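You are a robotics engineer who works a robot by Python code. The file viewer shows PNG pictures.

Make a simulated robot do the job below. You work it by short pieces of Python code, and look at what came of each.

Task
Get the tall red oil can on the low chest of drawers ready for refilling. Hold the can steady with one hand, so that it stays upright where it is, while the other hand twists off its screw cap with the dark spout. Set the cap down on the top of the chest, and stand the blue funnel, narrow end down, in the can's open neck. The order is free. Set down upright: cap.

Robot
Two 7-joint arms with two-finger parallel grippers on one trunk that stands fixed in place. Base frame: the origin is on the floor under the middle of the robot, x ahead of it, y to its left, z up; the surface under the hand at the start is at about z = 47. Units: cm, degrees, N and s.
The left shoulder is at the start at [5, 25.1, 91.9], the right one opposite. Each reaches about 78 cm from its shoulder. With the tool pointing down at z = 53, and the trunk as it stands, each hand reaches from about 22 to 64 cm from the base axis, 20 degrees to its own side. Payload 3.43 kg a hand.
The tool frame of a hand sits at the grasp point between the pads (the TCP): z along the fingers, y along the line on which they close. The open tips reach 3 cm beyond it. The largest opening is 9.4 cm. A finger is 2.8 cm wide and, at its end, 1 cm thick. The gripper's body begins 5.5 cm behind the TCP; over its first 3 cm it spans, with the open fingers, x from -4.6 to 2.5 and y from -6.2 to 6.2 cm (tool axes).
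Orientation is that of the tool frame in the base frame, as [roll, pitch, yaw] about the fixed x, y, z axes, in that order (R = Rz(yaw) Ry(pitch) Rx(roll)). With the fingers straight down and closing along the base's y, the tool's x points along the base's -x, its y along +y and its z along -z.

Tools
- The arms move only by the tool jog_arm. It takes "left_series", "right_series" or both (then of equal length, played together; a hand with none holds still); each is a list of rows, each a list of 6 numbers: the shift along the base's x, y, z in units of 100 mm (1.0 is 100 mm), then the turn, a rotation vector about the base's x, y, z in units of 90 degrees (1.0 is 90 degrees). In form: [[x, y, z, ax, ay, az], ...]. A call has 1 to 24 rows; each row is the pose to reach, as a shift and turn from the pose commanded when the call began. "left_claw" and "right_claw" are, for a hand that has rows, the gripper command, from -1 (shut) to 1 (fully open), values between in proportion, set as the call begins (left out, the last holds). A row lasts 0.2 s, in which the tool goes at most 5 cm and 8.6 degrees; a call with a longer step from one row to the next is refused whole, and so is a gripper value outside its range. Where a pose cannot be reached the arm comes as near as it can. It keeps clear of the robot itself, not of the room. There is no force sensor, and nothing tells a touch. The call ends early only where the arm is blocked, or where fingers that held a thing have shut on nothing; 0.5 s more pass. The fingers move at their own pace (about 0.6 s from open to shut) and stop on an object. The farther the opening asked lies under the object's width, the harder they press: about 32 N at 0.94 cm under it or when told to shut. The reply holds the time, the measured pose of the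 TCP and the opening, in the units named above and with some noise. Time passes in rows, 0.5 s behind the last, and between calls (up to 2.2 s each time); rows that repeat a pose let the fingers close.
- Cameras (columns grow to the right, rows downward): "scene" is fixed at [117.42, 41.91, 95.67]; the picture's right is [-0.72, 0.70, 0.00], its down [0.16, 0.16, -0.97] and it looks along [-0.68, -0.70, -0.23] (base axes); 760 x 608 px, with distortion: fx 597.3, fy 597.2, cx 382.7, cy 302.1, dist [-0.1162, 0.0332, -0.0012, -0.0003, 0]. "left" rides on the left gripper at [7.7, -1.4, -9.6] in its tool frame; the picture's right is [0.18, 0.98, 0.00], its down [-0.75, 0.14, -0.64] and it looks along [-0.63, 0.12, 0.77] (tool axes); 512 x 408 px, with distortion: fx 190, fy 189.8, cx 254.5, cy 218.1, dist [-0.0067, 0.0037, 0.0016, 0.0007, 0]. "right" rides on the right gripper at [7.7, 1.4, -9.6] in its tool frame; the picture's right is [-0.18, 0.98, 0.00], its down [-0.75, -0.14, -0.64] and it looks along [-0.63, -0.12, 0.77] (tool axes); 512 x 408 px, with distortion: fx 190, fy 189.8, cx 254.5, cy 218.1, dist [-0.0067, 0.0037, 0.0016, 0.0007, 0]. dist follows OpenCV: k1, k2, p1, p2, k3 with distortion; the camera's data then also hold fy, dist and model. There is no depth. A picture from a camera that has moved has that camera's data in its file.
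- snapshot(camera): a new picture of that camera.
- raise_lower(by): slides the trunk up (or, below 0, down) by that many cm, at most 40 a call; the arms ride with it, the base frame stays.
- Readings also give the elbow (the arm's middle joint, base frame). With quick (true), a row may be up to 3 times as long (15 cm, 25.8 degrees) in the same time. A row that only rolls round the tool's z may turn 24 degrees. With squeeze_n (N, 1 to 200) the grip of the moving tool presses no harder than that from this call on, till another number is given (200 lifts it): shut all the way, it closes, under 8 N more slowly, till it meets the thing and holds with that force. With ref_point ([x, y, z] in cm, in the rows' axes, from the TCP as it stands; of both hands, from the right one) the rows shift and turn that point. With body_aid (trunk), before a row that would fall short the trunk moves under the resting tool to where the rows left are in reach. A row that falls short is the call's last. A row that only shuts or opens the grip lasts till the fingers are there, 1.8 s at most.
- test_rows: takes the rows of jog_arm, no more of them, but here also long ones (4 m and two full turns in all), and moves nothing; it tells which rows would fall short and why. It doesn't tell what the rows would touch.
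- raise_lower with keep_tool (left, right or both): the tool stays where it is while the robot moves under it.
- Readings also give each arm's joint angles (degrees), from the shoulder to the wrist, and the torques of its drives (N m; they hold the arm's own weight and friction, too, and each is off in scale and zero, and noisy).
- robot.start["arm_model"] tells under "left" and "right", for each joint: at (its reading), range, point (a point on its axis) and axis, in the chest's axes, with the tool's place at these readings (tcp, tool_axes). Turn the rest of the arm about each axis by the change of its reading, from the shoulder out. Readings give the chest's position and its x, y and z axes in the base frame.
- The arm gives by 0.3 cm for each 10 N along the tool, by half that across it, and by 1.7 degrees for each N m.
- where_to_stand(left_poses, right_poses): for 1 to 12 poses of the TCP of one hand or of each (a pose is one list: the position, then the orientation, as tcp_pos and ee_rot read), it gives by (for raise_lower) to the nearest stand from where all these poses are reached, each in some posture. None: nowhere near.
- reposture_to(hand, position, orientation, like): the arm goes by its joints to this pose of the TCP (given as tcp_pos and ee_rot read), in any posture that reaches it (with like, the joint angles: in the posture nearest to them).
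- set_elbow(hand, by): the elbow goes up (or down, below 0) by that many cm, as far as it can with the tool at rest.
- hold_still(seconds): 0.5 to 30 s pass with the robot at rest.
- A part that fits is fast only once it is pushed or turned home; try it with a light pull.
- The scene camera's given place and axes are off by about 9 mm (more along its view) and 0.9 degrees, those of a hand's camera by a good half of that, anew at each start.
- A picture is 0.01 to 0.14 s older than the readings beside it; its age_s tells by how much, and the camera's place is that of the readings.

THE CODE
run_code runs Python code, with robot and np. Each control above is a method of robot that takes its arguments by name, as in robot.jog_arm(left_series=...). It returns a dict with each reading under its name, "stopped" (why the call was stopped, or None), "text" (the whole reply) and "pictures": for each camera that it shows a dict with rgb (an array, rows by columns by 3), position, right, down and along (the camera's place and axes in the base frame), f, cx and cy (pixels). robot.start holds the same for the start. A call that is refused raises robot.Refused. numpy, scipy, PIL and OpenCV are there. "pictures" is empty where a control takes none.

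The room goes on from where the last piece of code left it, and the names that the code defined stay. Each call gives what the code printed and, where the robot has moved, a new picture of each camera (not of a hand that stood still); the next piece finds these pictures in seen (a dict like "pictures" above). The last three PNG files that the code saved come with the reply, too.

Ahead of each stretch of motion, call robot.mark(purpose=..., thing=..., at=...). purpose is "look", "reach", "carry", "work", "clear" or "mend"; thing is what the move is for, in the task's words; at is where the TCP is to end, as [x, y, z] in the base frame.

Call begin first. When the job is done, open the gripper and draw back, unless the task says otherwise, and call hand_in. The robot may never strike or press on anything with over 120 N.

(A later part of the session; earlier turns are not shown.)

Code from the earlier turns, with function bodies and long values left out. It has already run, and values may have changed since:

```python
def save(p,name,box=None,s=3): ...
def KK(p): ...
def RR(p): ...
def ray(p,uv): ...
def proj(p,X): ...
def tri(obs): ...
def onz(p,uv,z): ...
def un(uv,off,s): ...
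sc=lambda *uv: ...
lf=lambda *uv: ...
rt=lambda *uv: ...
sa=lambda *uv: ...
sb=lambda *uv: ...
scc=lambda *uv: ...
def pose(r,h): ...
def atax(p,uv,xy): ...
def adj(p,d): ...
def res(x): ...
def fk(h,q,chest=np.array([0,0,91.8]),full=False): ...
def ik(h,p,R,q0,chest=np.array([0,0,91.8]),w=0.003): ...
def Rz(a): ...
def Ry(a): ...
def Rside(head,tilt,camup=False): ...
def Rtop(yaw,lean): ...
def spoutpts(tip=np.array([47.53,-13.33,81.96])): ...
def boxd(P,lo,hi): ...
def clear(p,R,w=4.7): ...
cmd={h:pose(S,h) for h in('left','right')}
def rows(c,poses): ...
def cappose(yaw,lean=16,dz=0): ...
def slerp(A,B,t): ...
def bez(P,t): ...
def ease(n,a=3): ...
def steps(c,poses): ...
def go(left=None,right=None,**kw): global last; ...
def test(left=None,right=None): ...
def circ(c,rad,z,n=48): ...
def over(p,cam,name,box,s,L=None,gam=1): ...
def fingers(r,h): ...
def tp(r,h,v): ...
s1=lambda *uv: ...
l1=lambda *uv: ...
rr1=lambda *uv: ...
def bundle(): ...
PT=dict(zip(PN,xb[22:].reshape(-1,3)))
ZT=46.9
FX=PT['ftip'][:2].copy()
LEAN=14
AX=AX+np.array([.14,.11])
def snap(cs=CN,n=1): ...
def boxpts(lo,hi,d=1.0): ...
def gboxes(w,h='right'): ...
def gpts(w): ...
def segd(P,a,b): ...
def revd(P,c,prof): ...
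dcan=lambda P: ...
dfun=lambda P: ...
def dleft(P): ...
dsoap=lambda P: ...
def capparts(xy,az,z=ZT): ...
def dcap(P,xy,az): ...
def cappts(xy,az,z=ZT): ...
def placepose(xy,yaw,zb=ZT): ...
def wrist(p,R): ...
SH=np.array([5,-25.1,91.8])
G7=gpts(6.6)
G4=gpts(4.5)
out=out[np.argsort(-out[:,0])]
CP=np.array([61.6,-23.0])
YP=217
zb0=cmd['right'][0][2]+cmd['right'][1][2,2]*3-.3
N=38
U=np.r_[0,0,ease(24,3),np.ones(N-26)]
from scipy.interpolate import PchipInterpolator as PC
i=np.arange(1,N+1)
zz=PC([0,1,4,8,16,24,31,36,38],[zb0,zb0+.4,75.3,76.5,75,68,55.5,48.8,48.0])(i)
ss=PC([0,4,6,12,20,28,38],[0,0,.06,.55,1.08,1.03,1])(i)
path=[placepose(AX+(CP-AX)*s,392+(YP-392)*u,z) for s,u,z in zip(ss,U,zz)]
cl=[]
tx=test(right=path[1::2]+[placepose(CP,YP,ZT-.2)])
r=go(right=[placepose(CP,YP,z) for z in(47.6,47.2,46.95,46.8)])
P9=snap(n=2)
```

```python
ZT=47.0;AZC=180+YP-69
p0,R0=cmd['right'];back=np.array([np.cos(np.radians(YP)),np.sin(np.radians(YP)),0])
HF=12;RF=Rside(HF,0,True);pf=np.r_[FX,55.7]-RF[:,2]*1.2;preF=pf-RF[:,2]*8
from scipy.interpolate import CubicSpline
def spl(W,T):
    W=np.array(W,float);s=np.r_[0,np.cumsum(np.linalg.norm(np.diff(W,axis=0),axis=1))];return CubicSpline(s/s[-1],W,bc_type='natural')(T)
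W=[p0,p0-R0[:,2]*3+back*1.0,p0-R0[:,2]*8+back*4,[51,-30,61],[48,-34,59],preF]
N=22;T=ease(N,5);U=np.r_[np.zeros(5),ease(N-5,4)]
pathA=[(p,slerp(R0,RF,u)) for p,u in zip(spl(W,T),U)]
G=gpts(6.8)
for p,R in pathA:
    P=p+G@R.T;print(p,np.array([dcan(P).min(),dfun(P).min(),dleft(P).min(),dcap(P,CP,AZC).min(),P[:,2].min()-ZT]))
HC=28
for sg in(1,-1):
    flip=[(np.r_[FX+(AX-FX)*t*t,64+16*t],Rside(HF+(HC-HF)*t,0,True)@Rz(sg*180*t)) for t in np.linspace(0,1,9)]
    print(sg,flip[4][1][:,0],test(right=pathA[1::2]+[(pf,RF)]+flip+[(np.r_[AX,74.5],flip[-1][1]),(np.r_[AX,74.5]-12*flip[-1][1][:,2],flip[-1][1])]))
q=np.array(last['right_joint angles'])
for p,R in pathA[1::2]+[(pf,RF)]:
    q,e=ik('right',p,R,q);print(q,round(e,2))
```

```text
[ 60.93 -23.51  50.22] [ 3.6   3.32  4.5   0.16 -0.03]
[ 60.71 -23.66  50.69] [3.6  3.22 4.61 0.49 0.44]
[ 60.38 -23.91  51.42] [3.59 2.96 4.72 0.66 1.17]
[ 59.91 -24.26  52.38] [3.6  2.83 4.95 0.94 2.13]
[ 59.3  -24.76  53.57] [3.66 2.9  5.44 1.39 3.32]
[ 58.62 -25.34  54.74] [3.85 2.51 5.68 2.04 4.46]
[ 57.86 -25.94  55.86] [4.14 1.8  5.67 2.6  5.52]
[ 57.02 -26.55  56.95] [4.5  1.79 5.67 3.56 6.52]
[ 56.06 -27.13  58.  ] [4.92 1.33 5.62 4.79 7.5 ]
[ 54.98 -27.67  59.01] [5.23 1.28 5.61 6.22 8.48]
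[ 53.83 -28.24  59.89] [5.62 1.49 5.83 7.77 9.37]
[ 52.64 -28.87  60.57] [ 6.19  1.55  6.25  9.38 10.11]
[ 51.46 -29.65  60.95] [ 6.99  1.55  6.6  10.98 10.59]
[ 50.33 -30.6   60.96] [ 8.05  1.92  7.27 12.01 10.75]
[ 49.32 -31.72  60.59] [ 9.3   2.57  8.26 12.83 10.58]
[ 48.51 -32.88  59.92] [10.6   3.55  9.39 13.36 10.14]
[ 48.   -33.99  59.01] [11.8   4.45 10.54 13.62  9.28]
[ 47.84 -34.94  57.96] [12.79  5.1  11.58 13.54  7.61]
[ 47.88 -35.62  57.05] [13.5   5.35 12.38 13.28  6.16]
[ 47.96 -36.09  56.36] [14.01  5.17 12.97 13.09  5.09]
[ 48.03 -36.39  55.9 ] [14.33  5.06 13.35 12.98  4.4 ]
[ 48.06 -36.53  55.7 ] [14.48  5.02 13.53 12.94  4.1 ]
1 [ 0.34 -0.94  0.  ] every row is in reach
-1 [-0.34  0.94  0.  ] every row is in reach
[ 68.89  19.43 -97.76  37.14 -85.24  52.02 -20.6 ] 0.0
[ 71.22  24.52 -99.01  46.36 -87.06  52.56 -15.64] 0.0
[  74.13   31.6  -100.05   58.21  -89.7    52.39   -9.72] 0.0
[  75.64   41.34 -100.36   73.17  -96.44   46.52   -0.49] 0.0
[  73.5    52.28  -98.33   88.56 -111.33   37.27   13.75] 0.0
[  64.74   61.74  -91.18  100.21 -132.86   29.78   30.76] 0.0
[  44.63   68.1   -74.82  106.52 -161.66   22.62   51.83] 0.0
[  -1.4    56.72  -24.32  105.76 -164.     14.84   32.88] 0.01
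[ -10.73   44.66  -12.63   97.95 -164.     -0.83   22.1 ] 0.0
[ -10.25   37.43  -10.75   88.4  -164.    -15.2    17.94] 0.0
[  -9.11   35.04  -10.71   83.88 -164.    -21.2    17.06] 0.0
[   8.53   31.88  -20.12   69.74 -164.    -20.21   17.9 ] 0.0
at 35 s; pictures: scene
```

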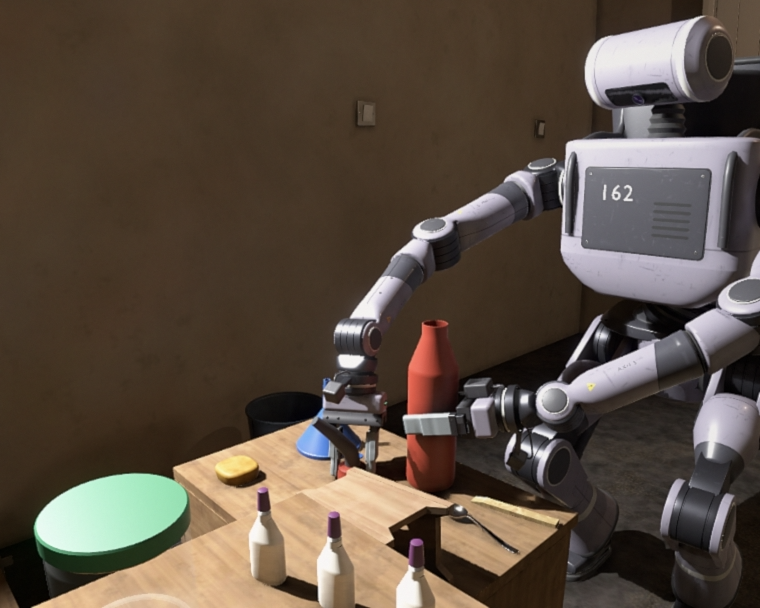

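```python
W=[p0,p0-R0[:,2]*3+back*.8,p0-R0[:,2]*9+back*2.3,[53,-28,63],[48.2,-33.5,60.5],preF]
N=24;T=ease(N,5);U=np.r_[np.zeros(6),ease(N-6,4)]
pathA=[(p,slerp(R0,RF,u)) for p,u in zip(spl(W,T),U)]
cl=np.array([[f(p+G@R.T).min() for f in(dcan,dfun,dleft,lambda P:dcap(P,CP,AZC))] for p,R in pathA]);print(cl.T,steps(cmd['right'],pathA))
tx=test(right=pathA);print(tx)
if 'every row' in tx and cl[:,:3].min()>2.3:
    robot.mark(purpose='clear',thing='screw cap with the dark spout',at=[float(a) for a in W[2]])
    r=go(right=[(p0+[0,0,.25],R0)]*4,right_claw=0.48)
    if r['right_grip_width']>6.5:
        robot.mark(purpose='reach',thing='blue funnel',at=[float(a) for a in pf])
        r=go(right=pathA);r10=r;P10=snap(n=3)
        fm=lambda:[circ(FX,5.7,47.5),circ(FX,.92,54.2),circ(FX,.7,59.45)]
        over(P10['right'],'right','a.png',(130,40,380,280),4,fm()+fingers(r,'right'),.8)
        over(P10['scene'],'scene','c.png',(285,350,445,500),6,fm()+fingers(r,'right'),.8)
```

```text
[[ 3.6   3.59  3.59  3.6   3.65  3.79  3.95  4.11  4.23  4.37  4.52  4.8   5.37  6.29  7.45  8.74 10.04 11.22 12.23 13.04 13.64 14.08 14.35 14.48]
 [ 3.32  3.23  2.99  2.95  3.2   3.07  2.87  3.21  2.8   2.52  2.53  2.68  2.36  2.31  2.62  3.05  3.7   4.25  4.73  5.25  5.47  5.23  5.08  5.02]
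 [ 4.5   4.6   4.7   4.88  5.29  5.75  5.77  5.73  5.58  5.44  5.62  5.57  5.85  6.37  7.14  8.05  9.03 10.03 10.97 11.83 12.51 13.03 13.37 13.53]
 [ 0.16  0.48  0.63  0.86  1.17  1.61  1.9   2.64  3.73  5.1   6.6   8.19  9.79 11.28 12.69 13.45 13.82 13.98 13.94 13.72 13.37 13.13 12.99 12.94]] (np.float64(1.6454720418102269), np.float64(5.439189224198868))
every row is in reach
right err [ 0.03  0.16 -0.  ] [-0.41  0.06  0.33]
t: 35.5
left_tcp_pos: [53.51, -13.22, 58.76]
left_ee_rot: [-179.8, 77.6, 112.3]
left_grip_width: 7.73
left_joint angles: [59.8, 1.0, -100.9, 49.0, 31.6, 19.3, 36.5]
left_joint torques: [12.56, -2.27, 4.77, 0.48, 0.11, 0.6, -0.07]
left_elbow: [30.43, 23.65, 76.71]
right_tcp_pos: [61.05, -23.28, 50.26]
right_ee_rot: [179.7, -13.7, 37.4]
right_grip_width: 6.98
right_joint angles: [68.3, 17.1, -97.3, 33.1, -84.6, 52.4, -22.9]
right_joint torques: [14.17, -0.17, 2.89, -0.38, 0.17, -0.14, -0.06]
right_elbow: [31.68, -31.78, 80.81]
right joints allow a turn about the tool's z of: [190.0, -150.0]
trunk travel left (down, up): [-13.4, 29.8]
chest position: [0.0, -0.1, 91.81]
chest axes: [[1.0, 0.0, 0.0002], [0.0, 1.0, 0.0], [-0.0002, 0.0, 1.0]]
right err [0.06 0.23 0.06] [-0.16  0.12 -0.2 ]
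t: 41.1
left_tcp_pos: [53.5, -13.22, 58.75]
left_ee_rot: [-179.8, 77.6, 112.3]
left_grip_width: 7.73
left_joint angles: [59.8, 1.0, -100.9, 49.0, 31.6, 19.2, 36.5]
left_joint torques: [12.36, -2.89, 4.91, 0.29, 0.13, 0.54, -0.08]
left_elbow: [30.76, 23.61, 76.48]
right_tcp_pos: [48.12, -36.3, 55.76]
right_ee_rot: [139.7, -89.8, 52.1]
right_grip_width: 6.98
right_joint angles: [-8.4, 37.6, -14.2, 84.1, -154.4, -21.8, 9.8]
right_joint torques: [4.74, 6.04, 4.12, 4.45, 0.17, -0.95, -0.12]
right_elbow: [3.47, -42.83, 67.84]
right joints allow a turn about the tool's z of: [190.0, -190.0]
trunk travel left (down, up): [-13.4, 29.8]
chest position: [0.0, -0.1, 91.81]
chest axes: [[1.0, 0.0, 0.0002], [0.0, 1.0, 0.0], [-0.0002, 0.0, 1.0]]
at 41 s; pictures: scene, right, a.png, c.png
```

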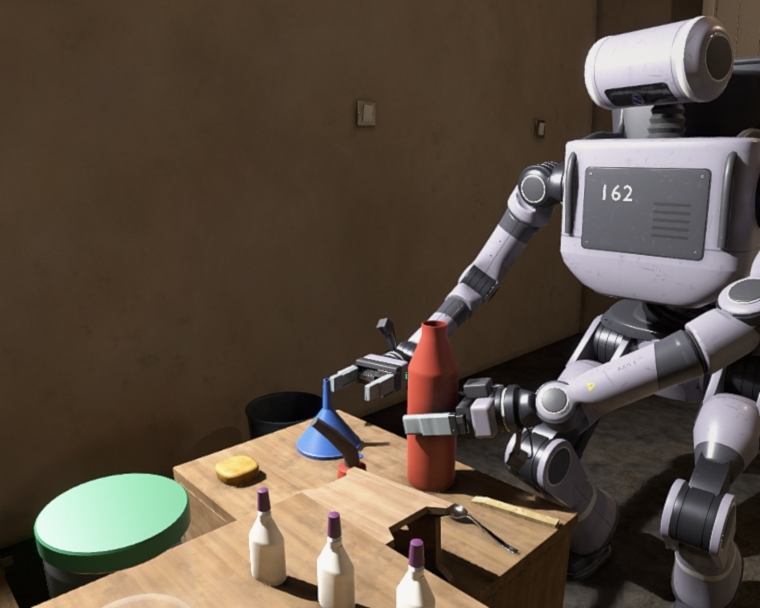

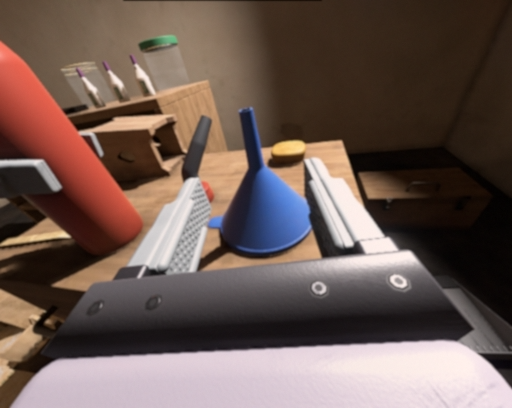

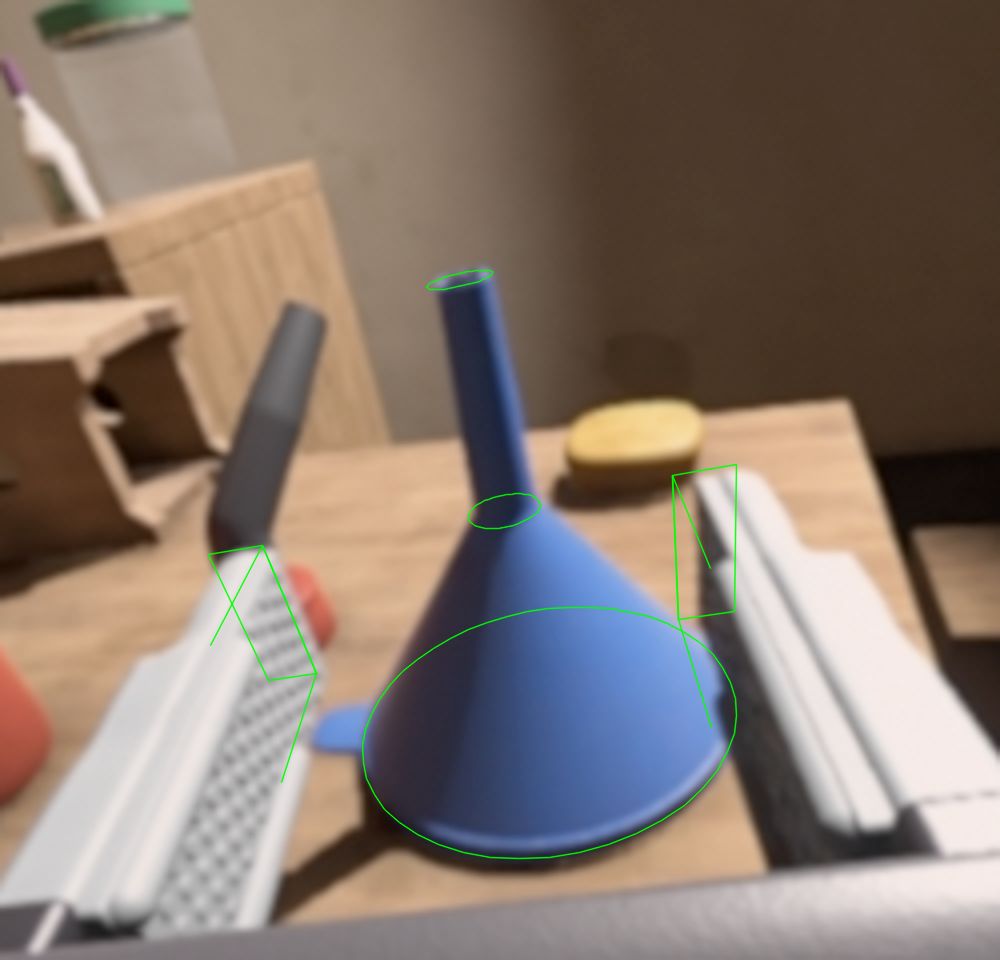

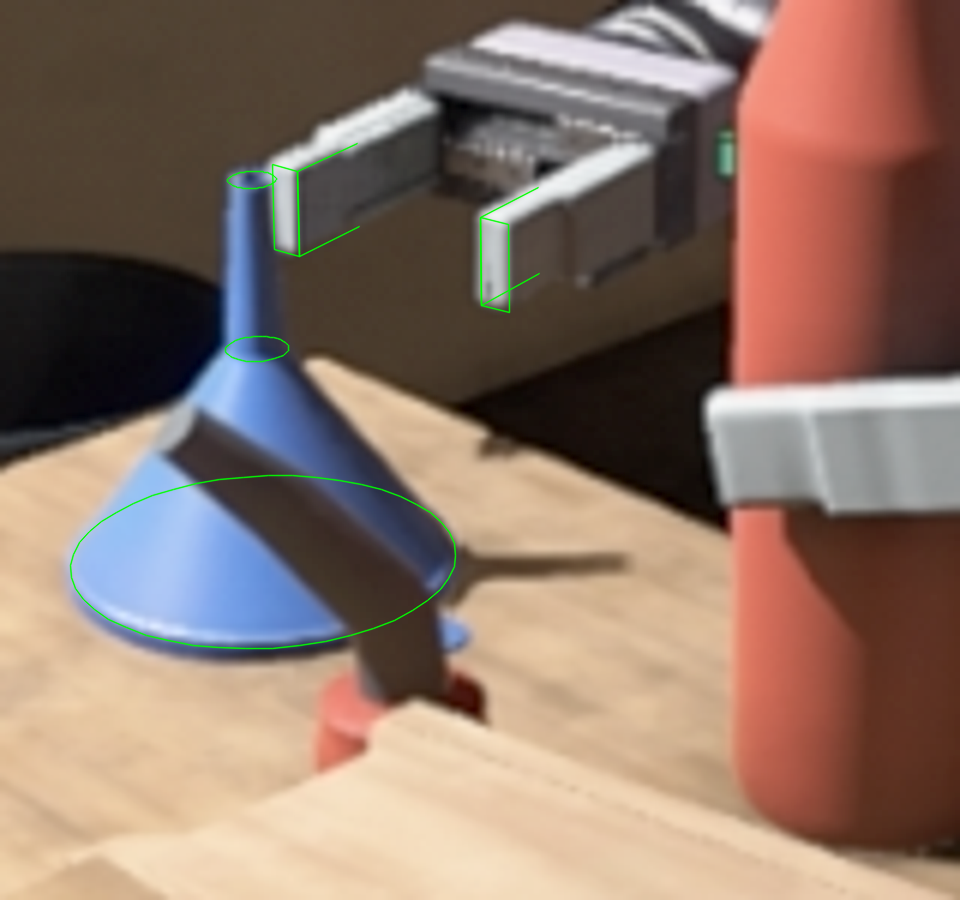

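```python
pf=np.r_[FX,55.75]-RF[:,2]*1.2+[0,-.1,0]
p0=cmd['right'][0]
robot.mark(purpose='reach',thing='blue funnel',at=[float(a) for a in pf])
r=go(right=[(p0+(pf-p0)*t,RF) for t in ease(7,3)],right_claw=-0.1)
if r['stopped'] is None:
    r=go(right=[(pf,RF)],right_claw=-1,squeeze_n=25);r11=r;P11=snap(n=2)
    over(P11['right'],'right','a.png',(130,60,400,300),4,fm()+fingers(r,'right'),.8)
    over(P11['scene'],'scene','c.png',(285,350,445,500),6,fm()+fingers(r,'right'),.8)
```

```text
right err [ 0.17 -0.18  0.14] [-0.09  0.05  0.  ]
t: 42.8
left_tcp_pos: [53.5, -13.22, 58.75]
left_ee_rot: [-179.8, 77.6, 112.3]
left_grip_width: 7.73
left_joint angles: [59.7, 0.9, -101.0, 48.8, 31.6, 19.4, 36.5]
left_joint torques: [12.59, -2.4, 4.33, 0.44, 0.05, 0.55, -0.11]
left_elbow: [30.48, 23.59, 76.61]
right_tcp_pos: [56.06, -35.15, 55.89]
right_ee_rot: [129.9, -89.9, 62.1]
right_grip_width: 4.2
right_joint angles: [12.5, 38.1, -32.1, 69.4, -139.4, -23.4, 2.1]
right_joint torques: [7.48, 5.88, 3.91, 3.82, 0.07, -0.97, -0.04]
right_elbow: [12.01, -42.59, 68.44]
right joints allow a turn about the tool's z of: [180.0, -190.0]
trunk travel left (down, up): [-13.4, 29.8]
chest position: [-0.01, -0.02, 92.05]
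chest axes: [[1.0, 0.0, 0.0002], [0.0, 1.0, 0.0], [-0.0002, 0.0, 1.0]]
right err [ 0.15 -0.18  0.09] [-0.09  0.04  0.  ]
t: 44.2
left_tcp_pos: [53.5, -13.22, 58.75]
left_ee_rot: [-179.8, 77.6, 112.3]
left_grip_width: 7.73
left_joint angles: [59.7, 0.9, -100.9, 48.8, 31.6, 19.4, 36.5]
left_joint torques: [13.0, -2.71, 4.6, 0.32, 0.14, 0.56, -0.09]
left_elbow: [30.48, 23.59, 76.61]
right_tcp_pos: [56.04, -35.15, 55.84]
right_ee_rot: [125.5, -89.9, 66.5]
right_grip_width: 1.8
right_joint angles: [12.5, 38.1, -32.2, 69.3, -139.4, -23.5, 2.1]
right_joint torques: [8.07, 5.43, 4.1, 3.57, 0.1, -1.06, -0.05]
right_elbow: [12.01, -42.59, 68.44]
right joints allow a turn about the tool's z of: [180.0, -190.0]
trunk travel left (down, up): [-13.4, 29.8]
chest position: [-0.01, -0.02, 92.05]
chest axes: [[1.0, 0.0, 0.0002], [0.0, 1.0, 0.0], [-0.0002, 0.0, 1.0]]
at 44 s; pictures: scene, right, a.png, c.png
```

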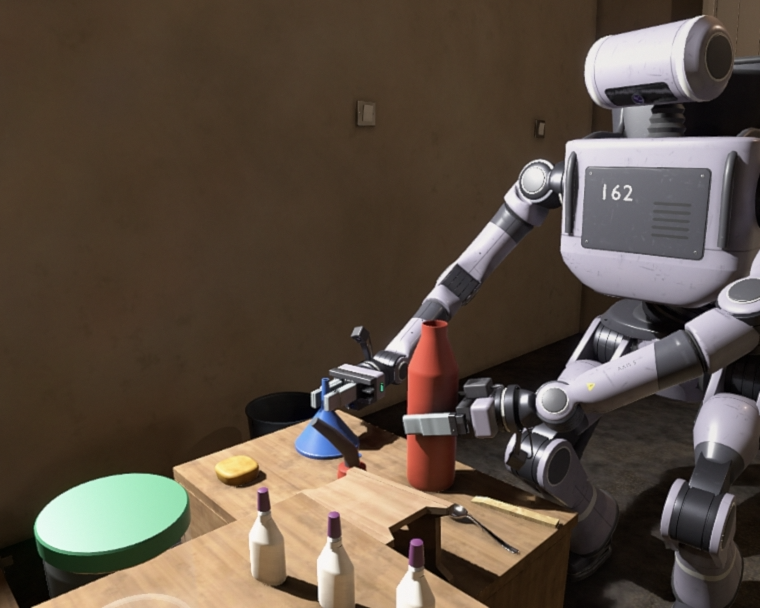

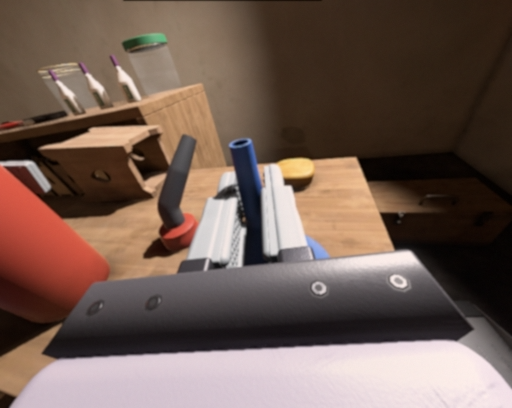

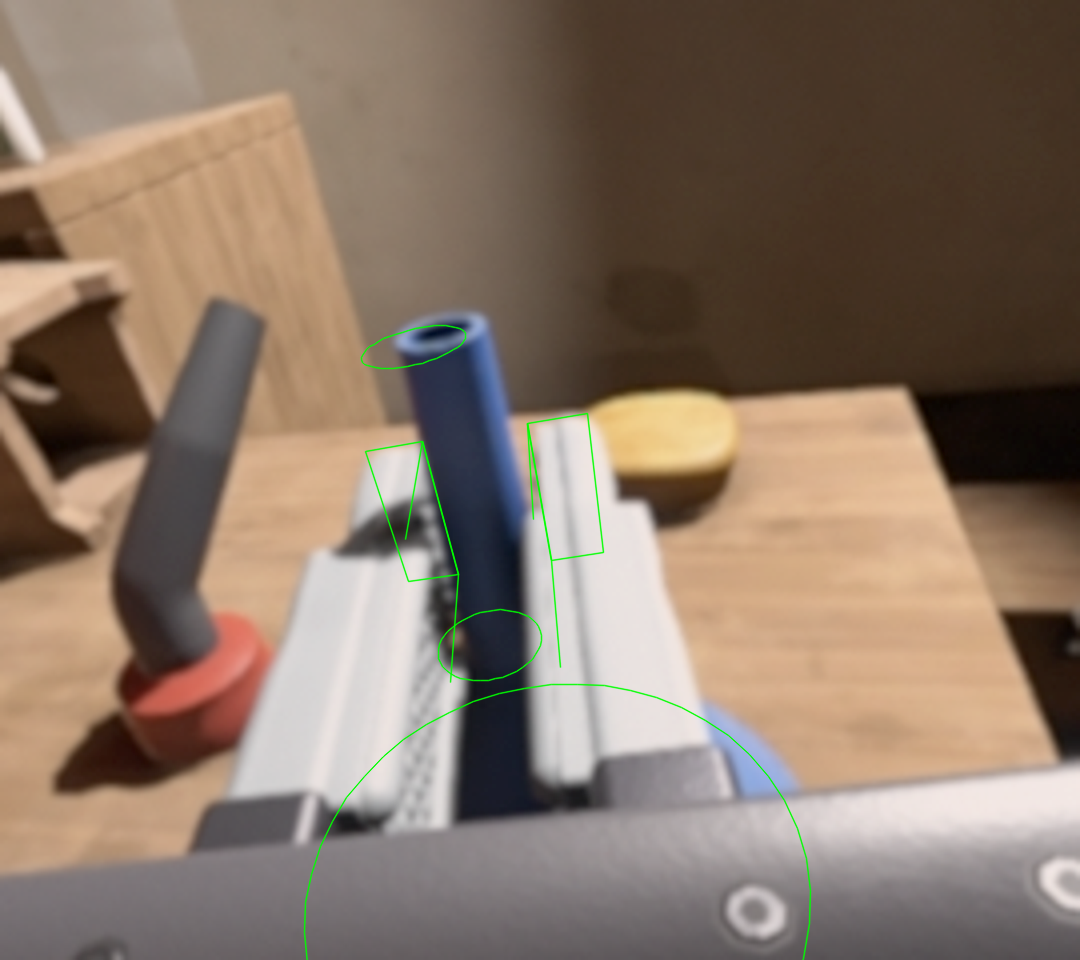

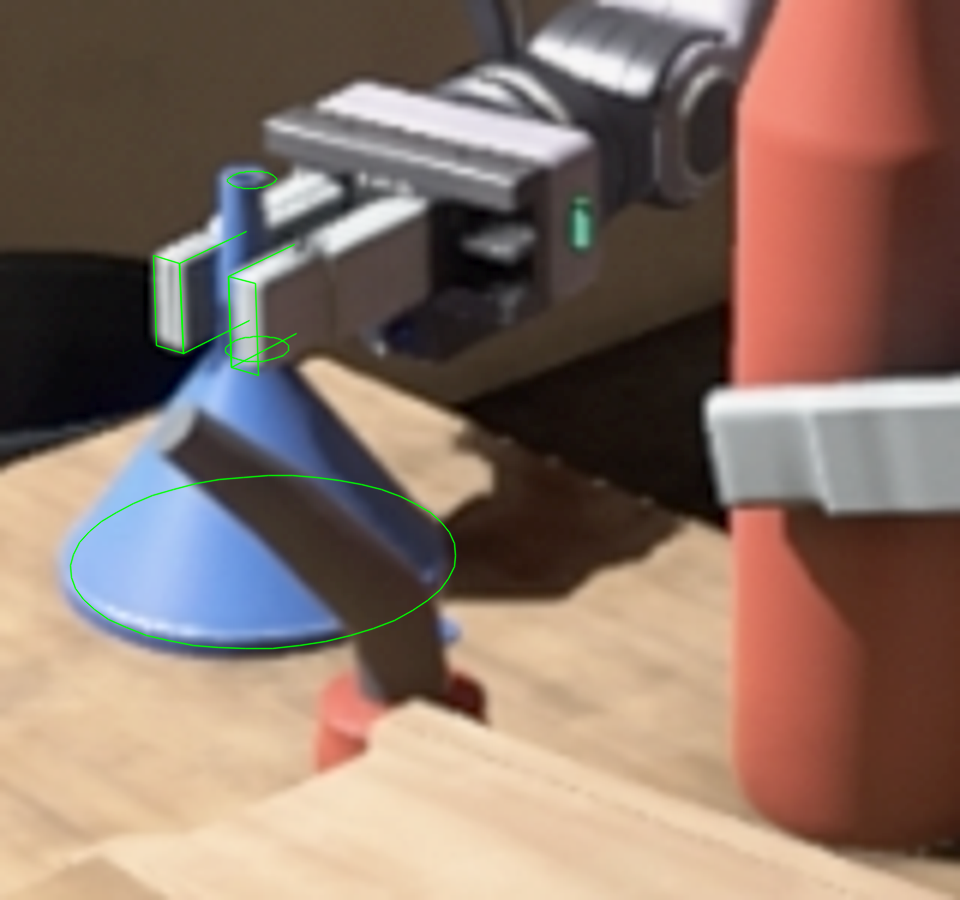

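```python
a_=np.linspace(0,2*np.pi,17)[:-1]
FP=np.vstack([np.c_[np.full(16,x),rr*np.cos(a_),1.1+rr*np.sin(a_)] for x,rr in((3.6,.65),(-1.5,.9),(-5,3.4),(-8.8,5.8))]+[[[-8.7,-7.9,2]]])
NK=np.array([53.55,-13.4])
def flippath(sg,HC,N=30):
    Re=Rside(HC,0);e=np.r_[NK,78.6]-Re[:,2]*1.1;p0=cmd['right'][0]
    W=[p0,p0+[0,0,5],p0+[0,.8,14],[54.8,-28,79],[53.3,-19,81.5],e+[.1,-.8,1.3],e]
    U=np.r_[np.zeros(3),ease(N-5,3),1,1]
    return [(p,Rside(HF+(HC-HF)*u,0,True)@Rz(sg*180*u)) for p,u in zip(spl(W,ease(N,5)),U)]
for HC in(15,28):
  for sg in(1,-1):
    path=flippath(sg,HC);GG=np.vstack([gpts(1.8),FP])
    cl=np.array([[f(p+GG@R.T).min() for f in(dcan,dleft,lambda P:dcap(P,CP,AZC))] for p,R in path])
    pe,Re=path[-1];ext=[(pe-[0,0,4],Re),(pe-[0,0,4]-Re[:,2]*11,Re)]
    q=np.array(last['right_joint angles'])
    for p,R in path+ext[:1]:q,e=ik('right',p,R,q)
    print(HC,sg,cl.min(0),steps(cmd['right'],path),q,test(right=path[1::2]+ext))
```

```text
15 1 [1.69 7.66 3.92] (np.float64(1.7250503227694387), np.float64(7.965706106182441)) [   1.22  -18.99   -0.71  115.96 -156.39   34.35  140.67] every row is in reach
15 -1 [1.69 7.81 4.22] (np.float64(1.7250503227694387), np.float64(7.965706106182438)) [   8.76   17.77  -16.87  115.18 -164.     28.11 -172.  ] right hand would fall short: row 13, 14, 15, 16, 17 (row 13: joint 5, 7 at its end (1 is at the shoulder); short by 2.6 cm and 12.0 degrees; another posture of the arm reaches the last pose; with body_aid the robot looks for a place from which the rows are in reach)
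28 1 [1.69 7.43 3.95] (np.float64(1.7106109178529574), np.float64(7.995954469195076)) [   5.46  -14.34    5.45  113.77 -135.09   46.88  128.46] every row is in reach
28 -1 [1.69 8.77 4.22] (np.float64(1.7106109178529574), np.float64(7.995954469195077)) [  11.83   25.15  -24.08  113.78 -164.     22.51 -167.05] every row is in reach
at 44 s; pictures: scene
```

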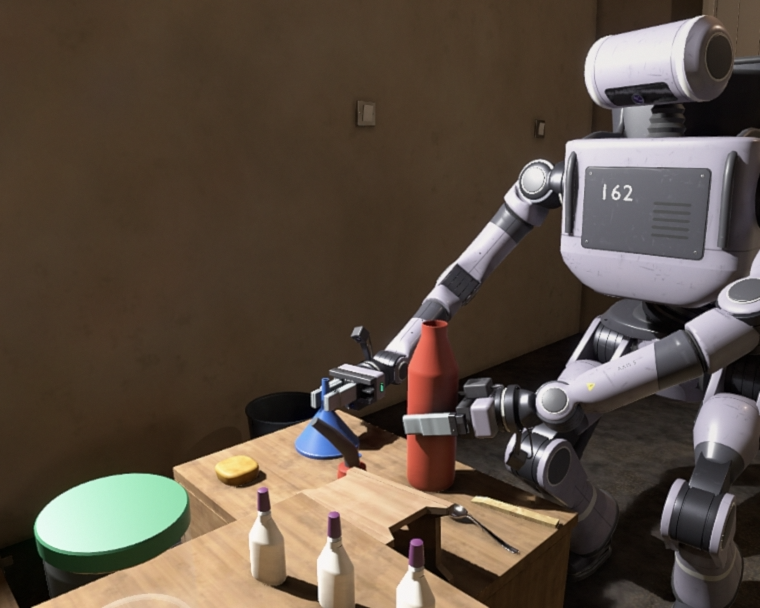

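```python
HC=28;Re=Rside(HC,0);e=np.r_[NK,78.8]-Re[:,2]*1.1;p0=cmd['right'][0]
W=[p0,p0+[0,0,5],p0+[0,.8,14],[54.8,-28,79],[53.3,-19,81.3],e+[.1,-1,1.1],e]
w=np.r_[0,0,.6,np.ones(20),.6];U=np.cumsum(w)/w.sum()
path=[(p,Rside(HF+(HC-HF)*u,0,True)@Rz(180*u)) for p,u in zip(spl(W,ease(24,3)),U)]
cl=np.array([[f(p+GG@R.T).min() for f in(dcan,dleft,lambda P:dcap(P,CP,AZC),lambda P:P[:,2]-ZT)] for p,R in path]);print(cl.T,steps(cmd['right'],path))
tx=test(right=path);print(tx)
if 'every row' in tx and cl[:,:3].min()>1.6:
    robot.mark(purpose='carry',thing='blue funnel',at=[float(e[0]),float(e[1]),74.7])
    r=go(right=path);r12=r;P12=snap(n=3)
    def fm2(r):
        p,R=pose(r,'right');return [p+FP[np.r_[k*16:k*16+16,k*16]]@R.T for k in(0,1,3)]+[circ(NK,2.05,72.95)]
    over(P12['right'],'right','a.png',(130,40,400,300),3.6,fm2(r)+fingers(r,'right'),.7)
    over(P12['scene'],'scene','c.png',(370,200,510,350),6,fm2(r)+fingers(r,'right'),.8)
```

```text
[[ 9.8   9.8   9.04  7.94  7.05  6.35  5.81  5.89  6.72  6.94  7.39  6.56  5.43  3.68  3.82  5.56  7.66  7.86  6.58  5.59  4.14  3.03  2.24  1.89]
 [13.18 13.19 11.69  9.52  7.95  7.36  8.56 10.24 12.02 11.48 10.95 11.34 12.7  14.02 14.63 15.8  17.27 17.3  15.87 13.88 12.18 10.62  9.48  8.92]
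 [ 4.22  4.22  4.21  4.17  3.86  4.23  4.92  5.89  7.54  9.45 11.99 14.8  17.7  19.47 20.33 21.22 22.14 22.45 22.85 23.2  23.25 23.16 23.13 23.26]
 [ 0.45  1.57  2.84  4.08  5.54  7.23  9.13 11.26 13.59 16.09 18.73 21.43 24.15 25.93 26.56 26.2  25.76 25.25 24.69 24.1  23.42 22.56 21.96 21.8 ]] (np.float64(1.9581751582349114), np.float64(8.523981852665685))
every row is in reach
right err [0.06 0.06 0.04] [-0.  -0.  -0.1]
t: 49.6
left_tcp_pos: [53.51, -13.22, 58.75]
left_ee_rot: [-179.8, 77.7, 112.3]
left_grip_width: 7.73
left_joint angles: [59.7, 0.9, -100.9, 48.8, 31.6, 19.4, 36.5]
left_joint torques: [13.15, -2.68, 4.62, 0.69, 0.12, 0.46, 0.0]
left_elbow: [30.48, 23.59, 76.61]
right_tcp_pos: [52.64, -13.86, 78.84]
right_ee_rot: [-156.4, 90.0, -128.5]
right_grip_width: 1.8
right_joint angles: [9.3, -3.1, -2.8, 118.0, -143.7, 44.8, 149.6]
right_joint torques: [7.49, -2.03, -0.38, 5.29, 0.45, -0.79, 0.03]
right_elbow: [11.77, -23.31, 62.72]
right joints allow a turn about the tool's z of: [0.0, -360.0]
trunk travel left (down, up): [-13.4, 29.8]
chest position: [-0.01, -0.02, 92.0]
chest axes: [[1.0, 0.0, 0.0002], [0.0, 1.0, -0.0001], [-0.0002, 0.0001, 1.0]]
at 50 s; pictures: scene, right, a.png, c.png
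```

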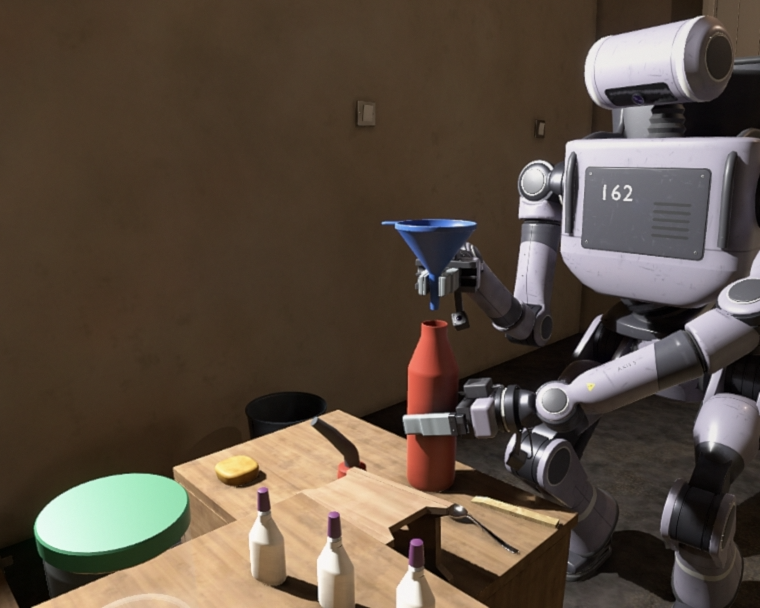

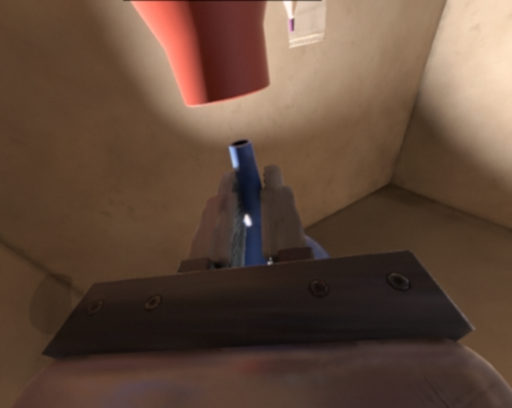

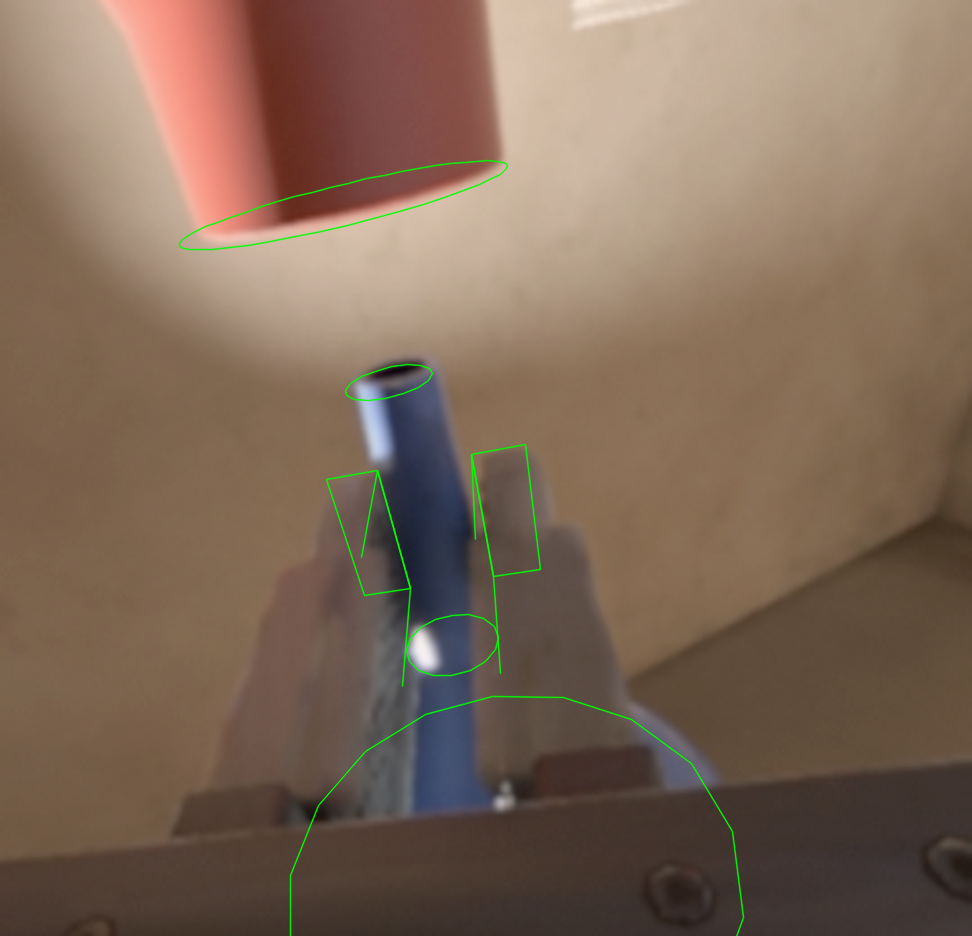

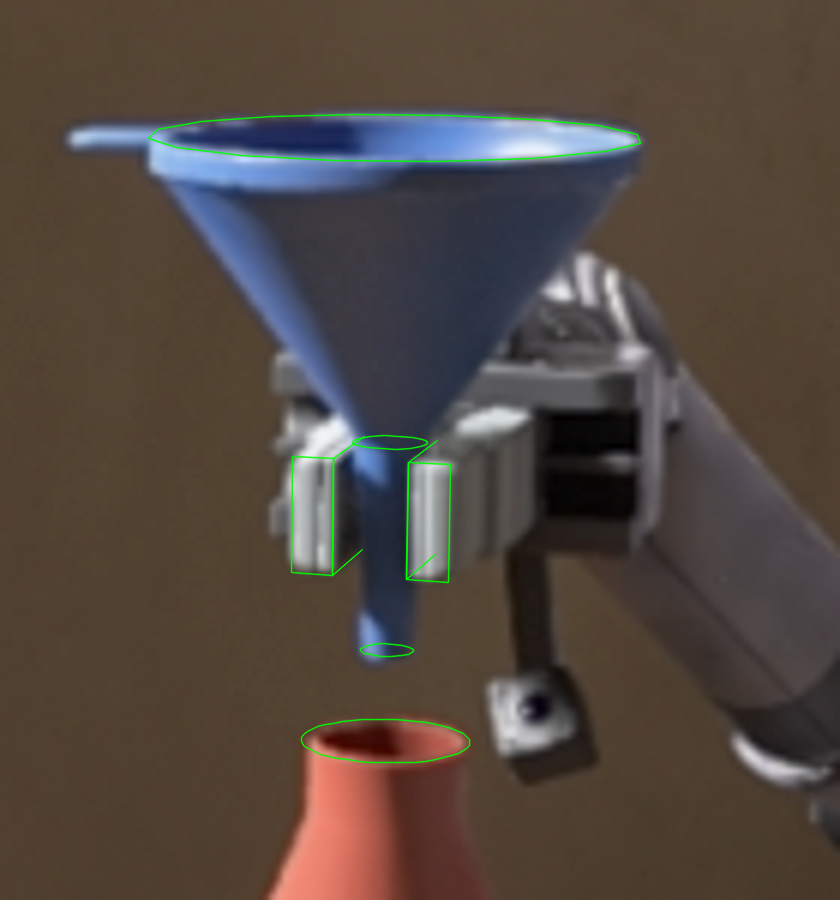

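```python
p0,Re=cmd['right'];pe=p0.copy();pe[2]=74.65;pe[:2]-=.04
path=[(p0+(pe-p0)*t,Re) for t in ease(6,3)]
tx=test(right=path+[(pe-[0,0,2.2],Re)]);print(tx)
if 'every row' in tx:
    r=go(right=path)
    if r['stopped'] is None and np.linalg.norm(np.array(r['right_tcp_pos'])-pe)<.4:
        r=go(right=[(pe,Re)]*2,right_claw=5.9/4.7-1)
    r13=r;P13=snap(n=2)
    over(P13['right'],'right','a.png',(130,40,400,300),3.6,[circ(NK,2.05,72.95)],.7)
    over(P13['scene'],'scene','c.png',(370,220,510,370),6,[circ(NK,2.05,72.95),np.array([np.r_[NK,66],np.r_[NK,86]])],.8)
```

```text
every row is in reach
right err [ 0.09  0.03 -0.1 ] [-0.  -0.  -0.2]
t: 51.1
left_tcp_pos: [53.51, -13.22, 58.75]
left_ee_rot: [-179.8, 77.7, 112.3]
left_grip_width: 7.73
left_joint angles: [59.7, 0.9, -100.9, 48.8, 31.6, 19.4, 36.5]
left_joint torques: [12.79, -2.29, 4.47, 0.58, 0.07, 0.46, -0.07]
left_elbow: [30.48, 23.59, 76.61]
right_tcp_pos: [52.63, -13.93, 74.55]
right_ee_rot: [-68.1, 90.0, -40.3]
right_grip_width: 1.8
right_joint angles: [5.0, -3.1, -2.4, 113.5, -136.7, 38.5, 140.4]
right_joint torques: [6.98, -0.87, -0.09, 5.14, 0.56, -0.79, -0.09]
right_elbow: [9.53, -23.62, 62.25]
right joints allow a turn about the tool's z of: [0.0, -360.0]
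trunk travel left (down, up): [-13.4, 29.8]
chest position: [-0.01, -0.02, 92.02]
chest axes: [[1.0, 0.0, 0.0002], [0.0, 1.0, -0.0001], [-0.0002, 0.0001, 1.0]]
right err [ 0.1  -0.01 -0.07] [-0.08 -0.06  0.1 ]
t: 52.3
left_tcp_pos: [53.51, -13.22, 58.75]
left_ee_rot: [-179.8, 77.7, 112.3]
left_grip_width: 7.73
left_joint angles: [59.7, 0.9, -100.9, 48.8, 31.6, 19.4, 36.5]
left_joint torques: [12.6, -2.2, 4.46, 0.46, 0.07, 0.57, -0.1]
left_elbow: [30.48, 23.59, 76.61]
right_tcp_pos: [52.64, -13.97, 74.58]
right_ee_rot: [-82.3, 89.9, -54.2]
right_grip_width: 5.92
right_joint angles: [5.1, -3.1, -2.3, 113.6, -136.7, 38.6, 140.4]
right_joint torques: [6.95, -1.42, -0.32, 5.44, 0.52, -0.77, -0.06]
right_elbow: [9.53, -23.62, 62.25]
right joints allow a turn about the tool's z of: [0.0, -360.0]
trunk travel left (down, up): [-13.4, 29.8]
chest position: [-0.01, -0.02, 92.02]
chest axes: [[1.0, 0.0, 0.0002], [0.0, 1.0, 0.0], [-0.0002, 0.0, 1.0]]
at 52 s; pictures: scene, right, a.png, c.png
```

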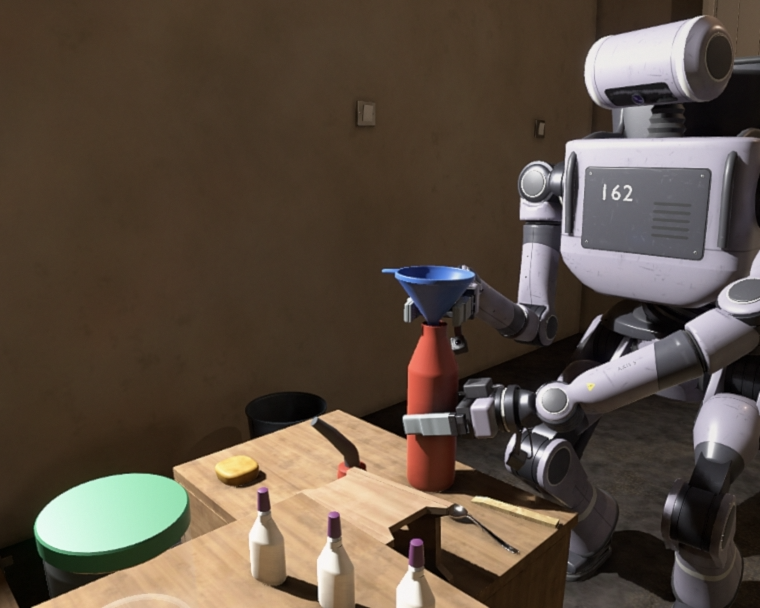

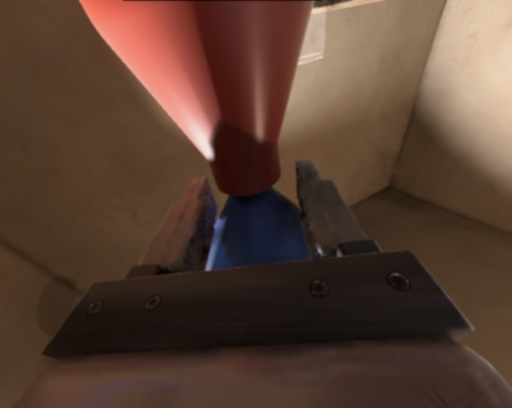

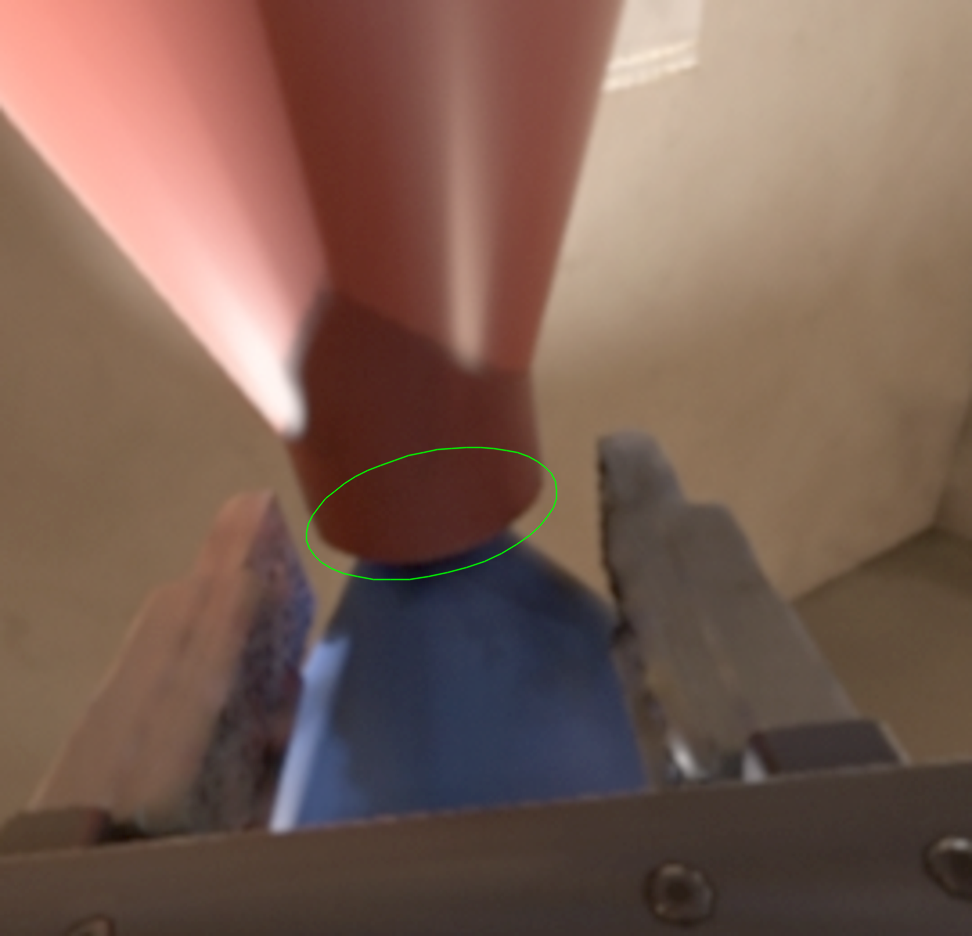

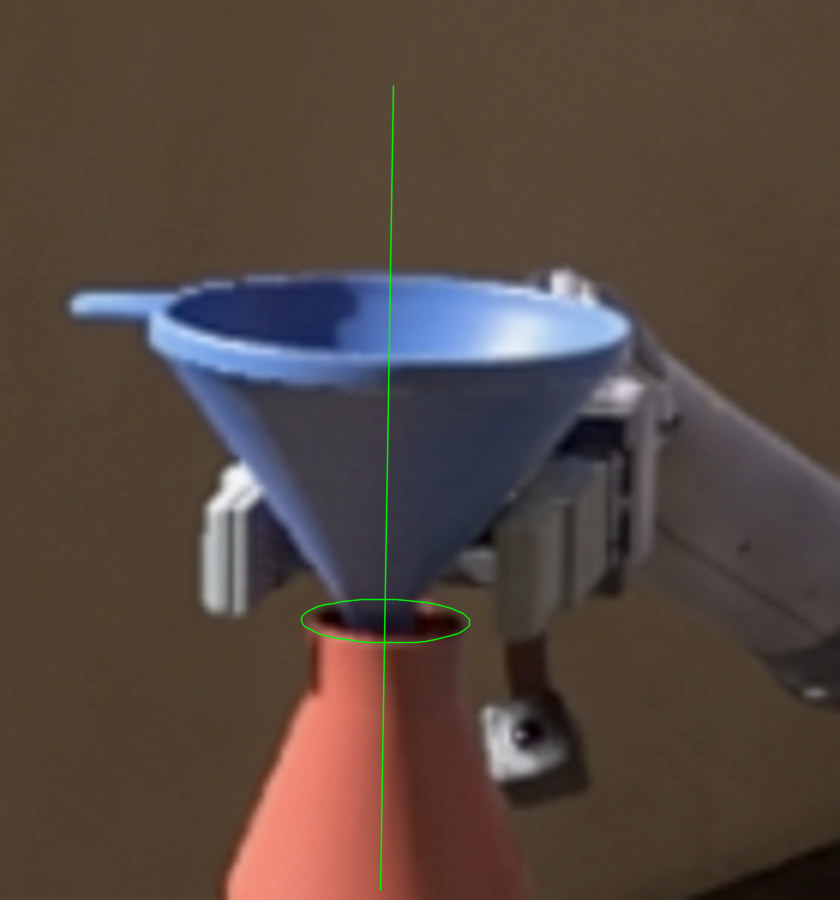

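```python
robot.mark(purpose='carry',thing='blue funnel',at=[float(a) for a in pe-[0,0,2.1]])
r=go(right=[(pe-np.array([0,0,2.1*t]),Re) for t in ease(6,2)]);r14=r;P14=snap(n=2)
over(P14['right'],'right','a.png',(130,40,400,300),3.6,[],.7)
over(P14['scene'],'scene','c.png',(370,220,510,370),6,[circ(NK,5.75,79.1),np.array([np.r_[NK,66],np.r_[NK,86]])],.8)
```

```text
right err [-0.05  0.09 -0.09] [-0.09 -0.04 -0.1 ]
t: 53.8
left_tcp_pos: [53.5, -13.22, 58.75]
left_ee_rot: [-179.8, 77.7, 112.3]
left_grip_width: 7.73
left_joint angles: [59.7, 0.9, -100.9, 48.8, 31.6, 19.4, 36.5]
left_joint torques: [12.75, -2.57, 4.77, 0.56, 0.12, 0.66, 0.0]
left_elbow: [30.48, 23.59, 76.61]
right_tcp_pos: [52.49, -13.87, 72.46]
right_ee_rot: [-97.4, 89.9, -69.5]
right_grip_width: 5.91
right_joint angles: [3.5, -1.9, -3.1, 111.2, -133.1, 34.9, 136.8]
right_joint torques: [6.2, -1.47, -0.48, 5.86, 0.48, -0.77, -0.15]
right_elbow: [8.87, -23.84, 62.28]
right joints allow a turn about the tool's z of: [0.0, -360.0]
trunk travel left (down, up): [-13.4, 29.8]
chest position: [-0.01, -0.02, 92.02]
chest axes: [[1.0, 0.0, 0.0002], [0.0, 1.0, 0.0], [-0.0002, 0.0, 1.0]]
at 54 s; pictures: scene, right, a.png, c.png
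```

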